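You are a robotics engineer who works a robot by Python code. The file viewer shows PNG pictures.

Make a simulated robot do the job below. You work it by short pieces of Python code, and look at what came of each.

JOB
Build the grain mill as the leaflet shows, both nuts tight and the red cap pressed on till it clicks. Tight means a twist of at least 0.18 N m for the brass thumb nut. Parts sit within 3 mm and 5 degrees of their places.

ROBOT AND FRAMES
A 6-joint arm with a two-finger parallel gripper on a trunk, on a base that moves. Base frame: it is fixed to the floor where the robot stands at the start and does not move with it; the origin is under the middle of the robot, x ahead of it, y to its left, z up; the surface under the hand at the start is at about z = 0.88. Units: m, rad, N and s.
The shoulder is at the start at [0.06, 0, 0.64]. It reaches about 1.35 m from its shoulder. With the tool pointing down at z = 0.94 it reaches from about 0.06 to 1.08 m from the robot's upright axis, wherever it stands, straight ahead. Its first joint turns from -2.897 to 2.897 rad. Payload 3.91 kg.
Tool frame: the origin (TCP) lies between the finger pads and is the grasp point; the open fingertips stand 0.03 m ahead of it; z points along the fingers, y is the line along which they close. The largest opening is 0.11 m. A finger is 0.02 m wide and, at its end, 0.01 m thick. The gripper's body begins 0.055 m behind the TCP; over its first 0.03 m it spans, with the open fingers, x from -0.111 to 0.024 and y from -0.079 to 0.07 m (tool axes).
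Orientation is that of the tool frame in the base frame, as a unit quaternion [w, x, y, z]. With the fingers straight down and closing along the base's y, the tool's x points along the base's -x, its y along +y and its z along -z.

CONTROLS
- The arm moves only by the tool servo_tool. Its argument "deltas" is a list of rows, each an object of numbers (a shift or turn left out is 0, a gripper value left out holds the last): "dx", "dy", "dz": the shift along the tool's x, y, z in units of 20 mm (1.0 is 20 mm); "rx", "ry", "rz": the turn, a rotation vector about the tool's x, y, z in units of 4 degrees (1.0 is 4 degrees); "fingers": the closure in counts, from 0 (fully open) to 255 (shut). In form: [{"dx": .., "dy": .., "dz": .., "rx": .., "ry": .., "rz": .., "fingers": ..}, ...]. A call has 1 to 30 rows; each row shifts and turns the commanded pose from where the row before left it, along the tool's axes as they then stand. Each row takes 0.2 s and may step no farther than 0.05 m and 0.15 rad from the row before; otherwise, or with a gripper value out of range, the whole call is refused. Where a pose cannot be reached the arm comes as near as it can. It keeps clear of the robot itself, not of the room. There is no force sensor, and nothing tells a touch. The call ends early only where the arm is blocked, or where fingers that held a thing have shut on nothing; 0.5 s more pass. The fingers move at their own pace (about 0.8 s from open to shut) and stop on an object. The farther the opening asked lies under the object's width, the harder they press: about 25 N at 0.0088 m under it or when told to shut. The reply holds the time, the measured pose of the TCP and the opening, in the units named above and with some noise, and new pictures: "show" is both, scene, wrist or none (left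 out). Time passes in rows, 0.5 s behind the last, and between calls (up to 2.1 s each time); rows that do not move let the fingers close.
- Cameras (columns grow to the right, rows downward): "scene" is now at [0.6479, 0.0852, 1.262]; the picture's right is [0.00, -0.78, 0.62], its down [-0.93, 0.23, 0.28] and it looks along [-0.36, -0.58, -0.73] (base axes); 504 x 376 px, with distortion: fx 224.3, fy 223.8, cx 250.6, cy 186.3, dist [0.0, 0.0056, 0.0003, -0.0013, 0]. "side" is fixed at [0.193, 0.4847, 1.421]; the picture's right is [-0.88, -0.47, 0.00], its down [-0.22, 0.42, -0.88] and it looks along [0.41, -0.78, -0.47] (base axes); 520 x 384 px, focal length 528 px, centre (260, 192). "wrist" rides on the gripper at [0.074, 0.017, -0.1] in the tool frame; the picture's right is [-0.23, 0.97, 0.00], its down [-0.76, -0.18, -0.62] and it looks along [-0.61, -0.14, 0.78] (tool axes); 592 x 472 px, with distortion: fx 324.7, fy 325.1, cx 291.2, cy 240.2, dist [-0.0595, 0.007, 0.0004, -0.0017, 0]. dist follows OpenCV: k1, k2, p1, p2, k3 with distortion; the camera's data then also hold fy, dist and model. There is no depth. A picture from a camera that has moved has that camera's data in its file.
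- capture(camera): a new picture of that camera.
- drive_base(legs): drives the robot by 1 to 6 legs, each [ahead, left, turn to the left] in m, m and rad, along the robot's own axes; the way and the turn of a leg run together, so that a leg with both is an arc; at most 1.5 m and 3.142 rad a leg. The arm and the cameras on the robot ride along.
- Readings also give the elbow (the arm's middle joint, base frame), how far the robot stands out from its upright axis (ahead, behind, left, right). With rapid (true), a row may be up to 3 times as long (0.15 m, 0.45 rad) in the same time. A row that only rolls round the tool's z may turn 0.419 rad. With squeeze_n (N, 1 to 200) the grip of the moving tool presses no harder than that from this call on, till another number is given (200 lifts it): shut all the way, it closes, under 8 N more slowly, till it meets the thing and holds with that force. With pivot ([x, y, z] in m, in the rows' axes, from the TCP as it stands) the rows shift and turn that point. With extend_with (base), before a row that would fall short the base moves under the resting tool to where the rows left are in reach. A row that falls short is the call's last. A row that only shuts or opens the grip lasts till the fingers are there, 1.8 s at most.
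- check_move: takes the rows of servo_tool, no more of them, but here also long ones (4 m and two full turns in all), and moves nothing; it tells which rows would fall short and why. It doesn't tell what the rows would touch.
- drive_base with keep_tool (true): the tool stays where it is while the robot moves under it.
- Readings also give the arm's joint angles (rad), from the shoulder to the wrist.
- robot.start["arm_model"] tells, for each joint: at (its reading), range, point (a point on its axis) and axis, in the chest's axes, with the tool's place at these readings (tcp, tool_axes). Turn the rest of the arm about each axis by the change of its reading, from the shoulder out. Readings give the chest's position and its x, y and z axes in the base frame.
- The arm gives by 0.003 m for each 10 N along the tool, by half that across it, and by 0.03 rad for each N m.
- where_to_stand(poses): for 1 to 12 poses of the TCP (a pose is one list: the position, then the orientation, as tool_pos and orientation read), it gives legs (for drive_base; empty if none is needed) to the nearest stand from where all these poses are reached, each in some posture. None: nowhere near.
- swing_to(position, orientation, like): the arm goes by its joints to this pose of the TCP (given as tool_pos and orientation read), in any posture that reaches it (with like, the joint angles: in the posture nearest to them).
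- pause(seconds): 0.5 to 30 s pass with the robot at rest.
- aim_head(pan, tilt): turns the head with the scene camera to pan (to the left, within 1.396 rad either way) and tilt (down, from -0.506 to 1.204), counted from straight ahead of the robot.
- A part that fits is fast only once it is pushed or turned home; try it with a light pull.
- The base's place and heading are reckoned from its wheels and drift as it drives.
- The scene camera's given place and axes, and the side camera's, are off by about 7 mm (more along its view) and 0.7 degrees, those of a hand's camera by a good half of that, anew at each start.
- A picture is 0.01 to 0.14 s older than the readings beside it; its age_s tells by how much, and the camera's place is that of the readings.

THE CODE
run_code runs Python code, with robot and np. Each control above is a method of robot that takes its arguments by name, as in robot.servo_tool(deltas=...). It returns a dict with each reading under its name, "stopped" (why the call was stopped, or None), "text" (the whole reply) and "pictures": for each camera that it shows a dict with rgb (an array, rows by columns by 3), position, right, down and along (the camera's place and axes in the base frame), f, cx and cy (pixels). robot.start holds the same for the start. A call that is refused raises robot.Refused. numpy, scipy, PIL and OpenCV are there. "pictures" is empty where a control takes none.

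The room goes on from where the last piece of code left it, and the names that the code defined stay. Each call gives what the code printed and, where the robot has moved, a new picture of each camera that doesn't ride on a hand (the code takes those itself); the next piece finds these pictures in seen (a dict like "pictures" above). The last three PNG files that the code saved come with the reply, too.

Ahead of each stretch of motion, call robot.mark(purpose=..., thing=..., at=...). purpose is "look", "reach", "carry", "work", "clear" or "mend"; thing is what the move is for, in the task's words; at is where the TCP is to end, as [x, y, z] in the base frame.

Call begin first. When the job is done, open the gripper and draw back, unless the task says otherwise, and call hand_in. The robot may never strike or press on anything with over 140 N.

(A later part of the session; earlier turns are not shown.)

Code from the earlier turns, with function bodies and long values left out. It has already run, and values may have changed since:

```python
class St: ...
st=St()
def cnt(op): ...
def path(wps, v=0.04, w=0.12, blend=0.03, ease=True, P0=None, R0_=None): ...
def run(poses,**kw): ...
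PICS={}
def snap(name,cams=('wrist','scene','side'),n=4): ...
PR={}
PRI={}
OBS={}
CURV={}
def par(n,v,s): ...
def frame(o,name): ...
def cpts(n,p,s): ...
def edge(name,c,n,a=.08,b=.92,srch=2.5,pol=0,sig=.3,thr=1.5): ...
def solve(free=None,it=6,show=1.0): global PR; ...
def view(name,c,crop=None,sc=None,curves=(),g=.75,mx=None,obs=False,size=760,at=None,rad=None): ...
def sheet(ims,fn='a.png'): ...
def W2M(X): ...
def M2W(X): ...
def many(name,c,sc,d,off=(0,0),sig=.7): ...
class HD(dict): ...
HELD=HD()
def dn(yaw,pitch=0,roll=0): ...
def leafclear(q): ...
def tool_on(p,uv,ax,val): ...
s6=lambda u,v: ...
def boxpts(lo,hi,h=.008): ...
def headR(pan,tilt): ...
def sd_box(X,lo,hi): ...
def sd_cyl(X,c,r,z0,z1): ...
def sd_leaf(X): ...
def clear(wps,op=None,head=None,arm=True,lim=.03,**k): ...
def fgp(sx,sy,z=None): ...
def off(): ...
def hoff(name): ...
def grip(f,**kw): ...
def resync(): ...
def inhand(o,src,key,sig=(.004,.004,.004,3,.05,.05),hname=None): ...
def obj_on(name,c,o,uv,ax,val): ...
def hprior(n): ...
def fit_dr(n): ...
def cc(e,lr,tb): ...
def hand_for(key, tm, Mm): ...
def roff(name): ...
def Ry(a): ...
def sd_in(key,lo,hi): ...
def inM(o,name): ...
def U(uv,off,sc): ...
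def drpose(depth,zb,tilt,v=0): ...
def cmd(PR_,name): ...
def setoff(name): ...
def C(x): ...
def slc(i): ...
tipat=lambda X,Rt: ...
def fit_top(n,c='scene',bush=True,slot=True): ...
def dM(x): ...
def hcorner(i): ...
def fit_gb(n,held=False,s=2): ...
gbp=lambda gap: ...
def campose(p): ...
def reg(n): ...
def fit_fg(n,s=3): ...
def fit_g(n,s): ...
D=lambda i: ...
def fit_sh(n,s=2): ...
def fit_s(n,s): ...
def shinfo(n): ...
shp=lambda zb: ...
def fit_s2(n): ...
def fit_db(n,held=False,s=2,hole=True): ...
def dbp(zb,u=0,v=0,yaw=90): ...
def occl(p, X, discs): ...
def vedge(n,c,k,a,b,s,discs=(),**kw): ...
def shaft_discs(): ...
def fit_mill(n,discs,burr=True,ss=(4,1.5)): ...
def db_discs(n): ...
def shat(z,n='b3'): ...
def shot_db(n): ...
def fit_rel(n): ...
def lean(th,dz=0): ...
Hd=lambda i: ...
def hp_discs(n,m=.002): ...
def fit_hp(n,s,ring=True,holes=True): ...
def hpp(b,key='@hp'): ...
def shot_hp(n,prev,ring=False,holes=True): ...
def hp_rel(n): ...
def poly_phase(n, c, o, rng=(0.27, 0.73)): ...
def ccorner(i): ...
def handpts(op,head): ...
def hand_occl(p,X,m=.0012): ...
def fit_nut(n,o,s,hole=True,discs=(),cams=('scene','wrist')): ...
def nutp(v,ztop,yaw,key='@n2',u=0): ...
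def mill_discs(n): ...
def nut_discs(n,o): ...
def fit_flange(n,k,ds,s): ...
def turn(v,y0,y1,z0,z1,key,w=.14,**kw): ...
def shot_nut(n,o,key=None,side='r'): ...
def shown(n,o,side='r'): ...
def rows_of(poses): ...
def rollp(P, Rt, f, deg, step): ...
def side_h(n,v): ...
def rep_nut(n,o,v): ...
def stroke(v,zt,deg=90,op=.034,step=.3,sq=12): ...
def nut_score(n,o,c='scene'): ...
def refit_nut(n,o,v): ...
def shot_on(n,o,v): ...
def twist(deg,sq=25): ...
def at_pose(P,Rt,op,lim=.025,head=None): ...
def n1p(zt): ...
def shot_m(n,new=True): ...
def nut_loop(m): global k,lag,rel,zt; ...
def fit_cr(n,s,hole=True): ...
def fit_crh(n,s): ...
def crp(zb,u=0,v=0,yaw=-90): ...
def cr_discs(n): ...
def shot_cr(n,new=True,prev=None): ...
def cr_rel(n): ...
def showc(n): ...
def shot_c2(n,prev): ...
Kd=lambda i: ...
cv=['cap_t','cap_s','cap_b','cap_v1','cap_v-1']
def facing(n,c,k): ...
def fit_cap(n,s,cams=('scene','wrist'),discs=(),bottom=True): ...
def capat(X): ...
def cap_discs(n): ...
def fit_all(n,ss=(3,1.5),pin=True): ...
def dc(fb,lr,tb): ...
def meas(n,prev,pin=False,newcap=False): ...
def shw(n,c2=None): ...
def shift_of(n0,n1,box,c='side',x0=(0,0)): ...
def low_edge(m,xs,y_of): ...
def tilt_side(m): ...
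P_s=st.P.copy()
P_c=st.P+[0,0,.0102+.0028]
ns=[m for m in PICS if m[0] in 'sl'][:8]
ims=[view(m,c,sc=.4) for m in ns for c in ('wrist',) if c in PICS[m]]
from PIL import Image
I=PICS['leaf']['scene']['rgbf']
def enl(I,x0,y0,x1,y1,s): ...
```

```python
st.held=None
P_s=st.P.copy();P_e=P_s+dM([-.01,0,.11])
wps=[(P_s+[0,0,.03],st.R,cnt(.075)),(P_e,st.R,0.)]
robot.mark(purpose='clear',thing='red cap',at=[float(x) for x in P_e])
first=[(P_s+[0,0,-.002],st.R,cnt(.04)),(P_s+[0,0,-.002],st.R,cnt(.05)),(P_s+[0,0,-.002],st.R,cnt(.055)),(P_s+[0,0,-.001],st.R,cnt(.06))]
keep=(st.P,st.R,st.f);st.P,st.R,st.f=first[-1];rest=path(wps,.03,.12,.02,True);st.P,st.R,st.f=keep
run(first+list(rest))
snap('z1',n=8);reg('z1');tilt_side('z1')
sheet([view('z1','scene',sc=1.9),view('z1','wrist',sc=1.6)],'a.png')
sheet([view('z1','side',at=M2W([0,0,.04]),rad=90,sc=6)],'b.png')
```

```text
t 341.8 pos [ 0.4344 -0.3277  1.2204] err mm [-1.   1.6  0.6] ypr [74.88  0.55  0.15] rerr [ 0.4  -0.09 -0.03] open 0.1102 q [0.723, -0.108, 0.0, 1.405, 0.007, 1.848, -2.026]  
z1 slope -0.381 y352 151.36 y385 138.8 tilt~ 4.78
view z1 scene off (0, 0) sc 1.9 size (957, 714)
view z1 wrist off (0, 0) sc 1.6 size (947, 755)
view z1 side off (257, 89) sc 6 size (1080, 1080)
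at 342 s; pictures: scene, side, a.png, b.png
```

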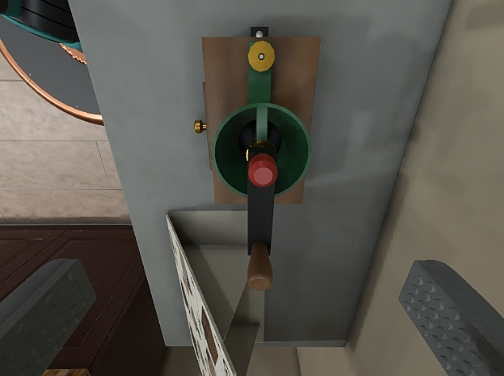

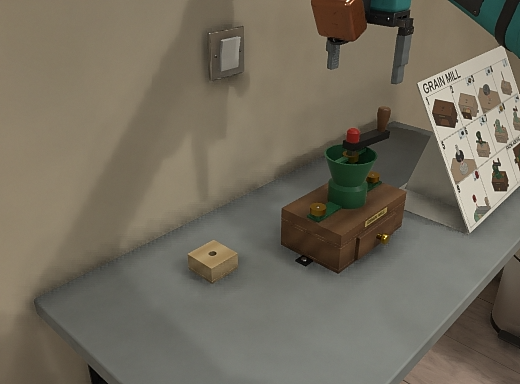

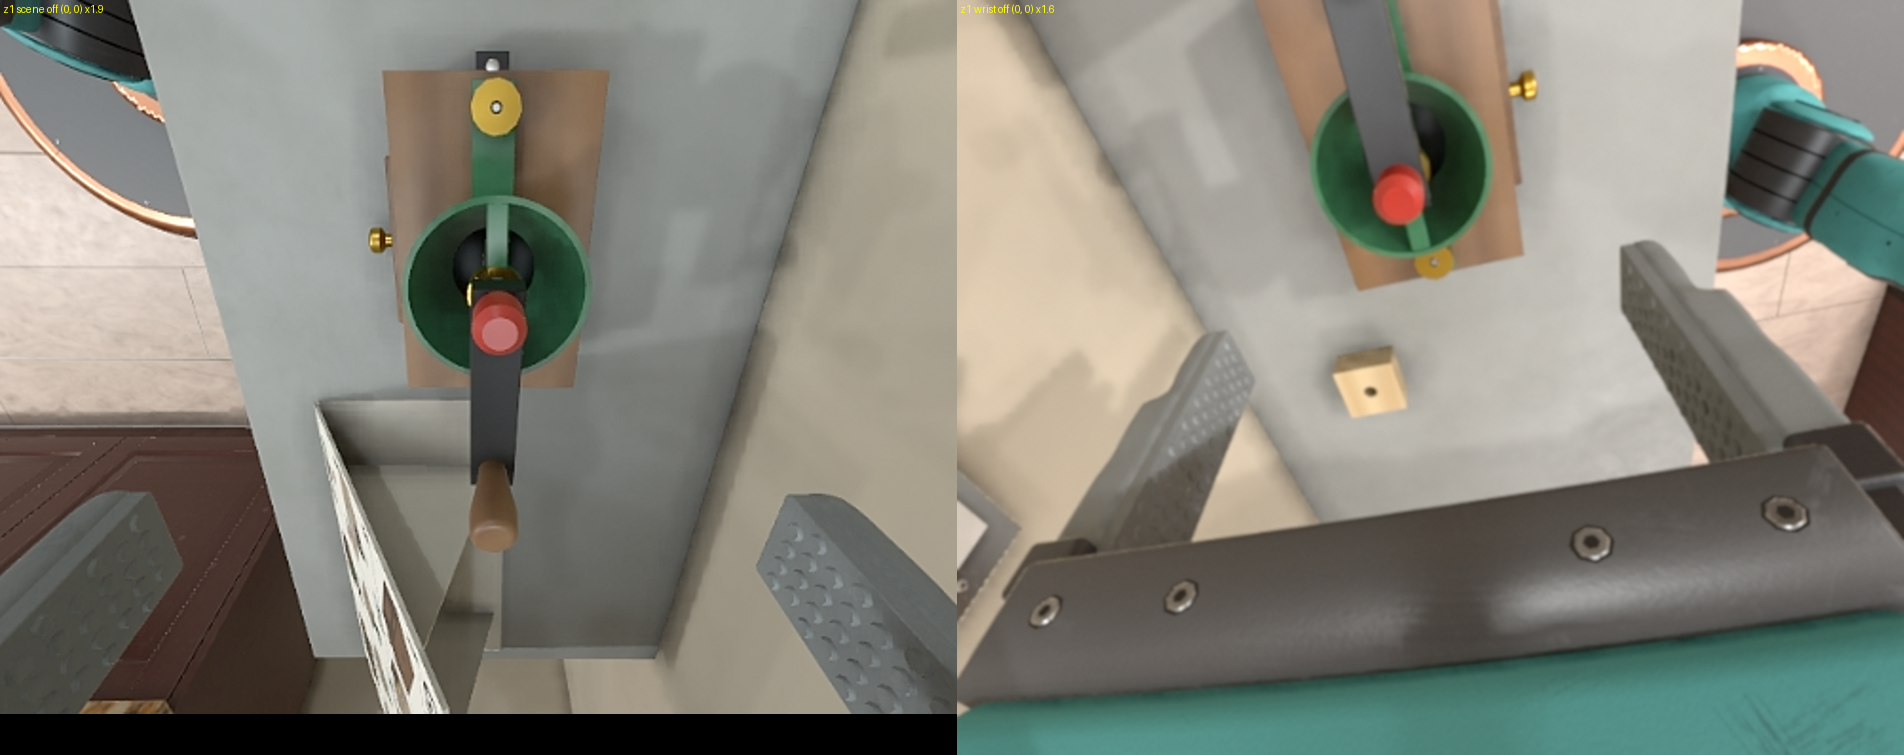

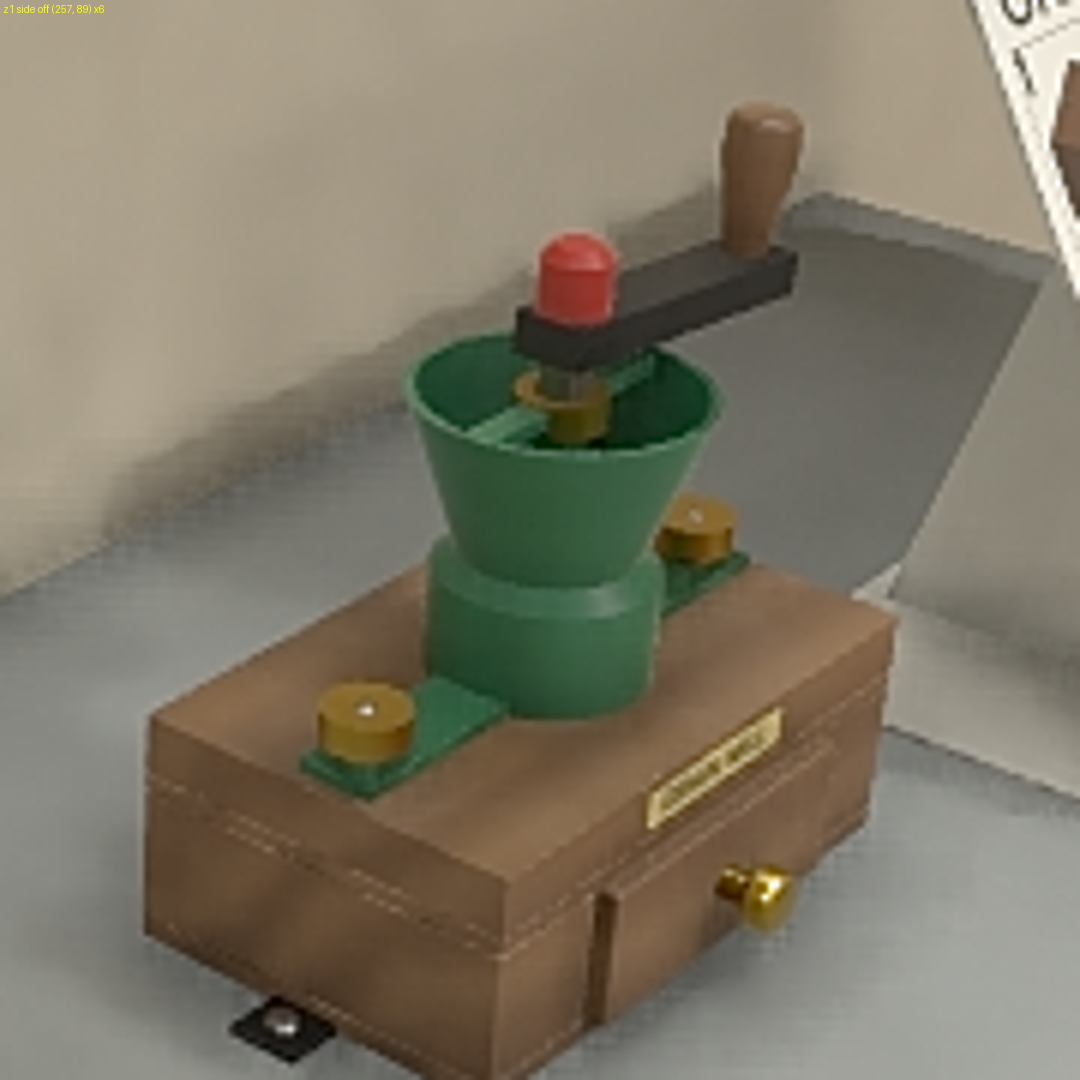

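```python
n='z1'
PRI['s_'+n][1][:]=.015;PR['s_'+n]=PR['s_k9'].copy()
par('#cap_z',[-.0005,-.0008,.136,0,0,0],[.002,.002,.003,1e-3,.01,.01]);HELD[('cap',n)]='#cap_z'
par('#cr_z',[-.0005,-.001,.115,-90,.08,0],[.001,.001,.002,2,.05,.01]);HELD[('cr',n)]='#cr_z'
for s in (4,2.5,1.5):
    ds=cr_discs(n)+cap_discs(n);t,M=frame('cr',n);kd=[(t+M@[.093,0,z],.014) for z in np.linspace(.002,.05,8)]+cap_discs(n)
    for c in ('scene','wrist'):
        vedge(n,c,'hp_rim',0,.97,s,ds)
        for e in ('eft','ebt','elt','ert'): vedge(n,c,'box_'+e,.03,.97,s,ds+mill_discs(n))
    if s<4:
        fit_cap(n,min(s,1.5))
        for k in [k for k in OBS if k[0]==n and k[2].startswith('cap_v')]: del OBS[k]
        for e in ('elt','ert'): vedge(n,'scene','cr_'+e,.3,.95,s,kd)
        edge(n,'side','cr_erb',.4,.95,s);edge(n,'side','cr_elt',.5,.85,s)
    solve(free=['h_'+n,'s_'+n,'#cap_z','#cr_z'],show=1 if s<2 else 20)
print(inM('cap',n),inM('cr',n))
# calibrate the side picture on the poses in which the hand held the crank level
def side_model(m,xs):
    p=PICS[m]['side'];X=cpts('cr_erb',p,np.array([0,1.]));return X
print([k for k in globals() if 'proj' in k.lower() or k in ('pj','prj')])
sheet([view(n,'scene',at=M2W([0,-.04,.115]),rad=85,sc=5,curves=cv+['cr_elt','cr_ert','cr_eht','cr_ehb','cr_ekt','hp_rim']),view(n,'side',at=M2W([0,-.04,.115]),rad=30,sc=15,curves=['cap_t','cap_b','cr_erb','cr_elt','cr_ert','cr_ehb','cr_eht','cr_ekt'],obs=True)],'a.png')
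```

```text
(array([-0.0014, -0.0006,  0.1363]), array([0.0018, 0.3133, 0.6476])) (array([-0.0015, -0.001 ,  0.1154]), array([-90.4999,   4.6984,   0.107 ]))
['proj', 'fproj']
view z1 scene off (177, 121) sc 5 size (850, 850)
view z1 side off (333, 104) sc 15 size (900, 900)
at 342 s; pictures: a.png
```

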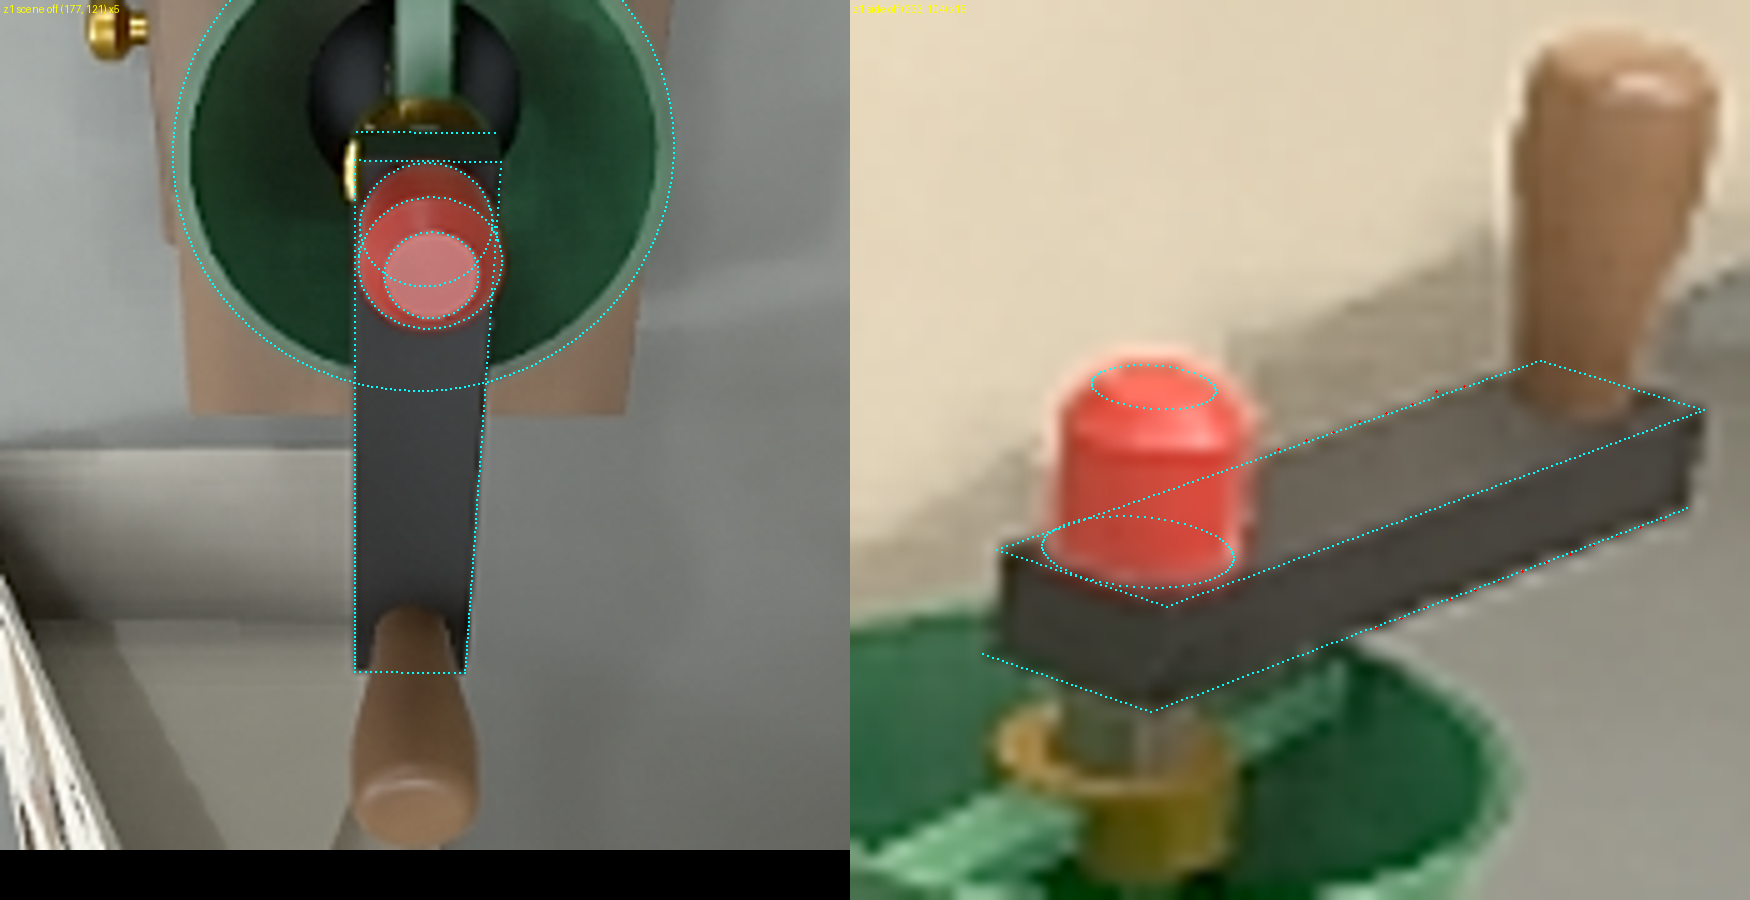

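```python
print(PR['d_sh'],PR['d_cr'])
for k in ('sh_u1','sh_m1','sh_l1'): print(k,W2M(cpts(k,PICS['z1']['scene'],np.array([.5]))))
t,M=frame('cr','z1');print('crank underside at the shoulder edge',W2M(t+M@[.006,0,-PR['d_cr'][3]]))
for o in ('dr','gb','db','hp','n1','n2'): print(o,inM(o,'z1'))
cc=[k for k in CURV if k.startswith(('n1_','n2_'))][:40];print(cc)
print('drawer shift px',shift_of('c8','z1',(374,229,393,247)),'since fitting',shift_of('k3','z1',(374,229,393,247)),'nuts',shift_of('k3','z1',(307,200,329,219)),shift_of('k3','z1',(365,169,383,186)))
sheet([view('start','side',sc=1.8),view('z1','side',sc=1.8)],'a.png')
```

```text
[0.0029 0.004  0.012  0.0044 0.0264 0.0058 0.112  0.0059 0.146 ] [0.0118 0.1047 0.0117 0.0127 0.0049 0.092 ]
sh_u1 [[-0.0011 -0.005   0.116 ]]
sh_m1 [[-0.0011 -0.0066  0.1016]]
sh_l1 [[-0.0013 -0.0076  0.016 ]]
crank underside at the shoulder edge [-0.0015 -0.0059  0.1022]
dr (array([-0.0654, -0.    , -0.0701]), array([0.1406, 0.1059, 0.1704]))
gb (array([0.0003, 0.0006, 0.0135]), array([-89.9382,  -0.3734,  -0.0018]))
db (array([0.  , 0.  , 0.03]), array([90.,  0.,  0.]))
hp (array([-0.0012,  0.0004,  0.0006]), array([ 0.0825, -0.0507, -0.0118]))
n1 (array([-0.0004,  0.0849,  0.0199]), array([9.1999, 0.23  , 0.0099]))
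n2 (array([-0.0002, -0.0849,  0.0204]), array([10.0518, -0.0396, -0.0816]))
['n1_h', 'n1_t0', 'n1_b0', 'n1_t1', 'n1_b1', 'n1_t2', 'n1_b2', 'n1_t3', 'n1_b3', 'n1_t4', 'n1_b4', 'n1_t5', 'n1_b5', 'n1_t6', 'n1_b6', 'n1_t7', 'n1_b7', 'n1_t8', 'n1_b8', 'n1_t9', 'n1_b9', 'n1_t10', 'n1_b10', 'n1_t11', 'n1_b11', 'n2_h', 'n2_t0', 'n2_b0', 'n2_t1', 'n2_b1', 'n2_t2', 'n2_b2', 'n2_t3', 'n2_b3', 'n2_t4', 'n2_b4', 'n2_t5', 'n2_b5', 'n2_t6', 'n2_b6']
drawer shift px (array([0., 0.]), 0.7) since fitting (array([-0., -0.]), 0.7) nuts (array([0., 0.]), 1.5) (array([ 0.03, -0.01]), 0.9)
view start side off (0, 0) sc 1.8 size (936, 691)
view z1 side off (0, 0) sc 1.8 size (936, 691)
at 342 s; pictures: a.png
```

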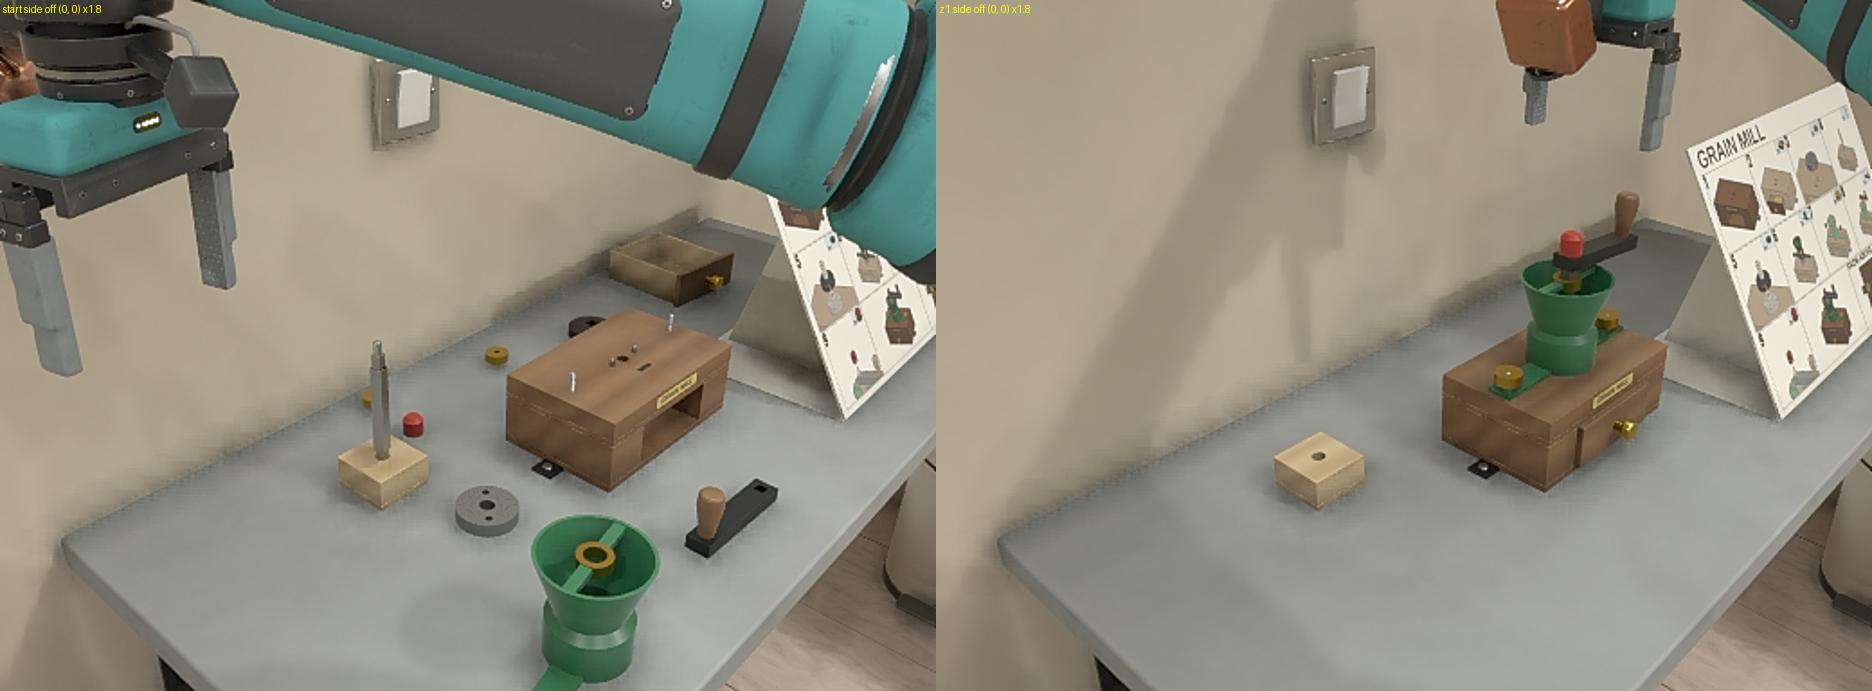

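Request:
hand_in()

```text
Handed in.
```

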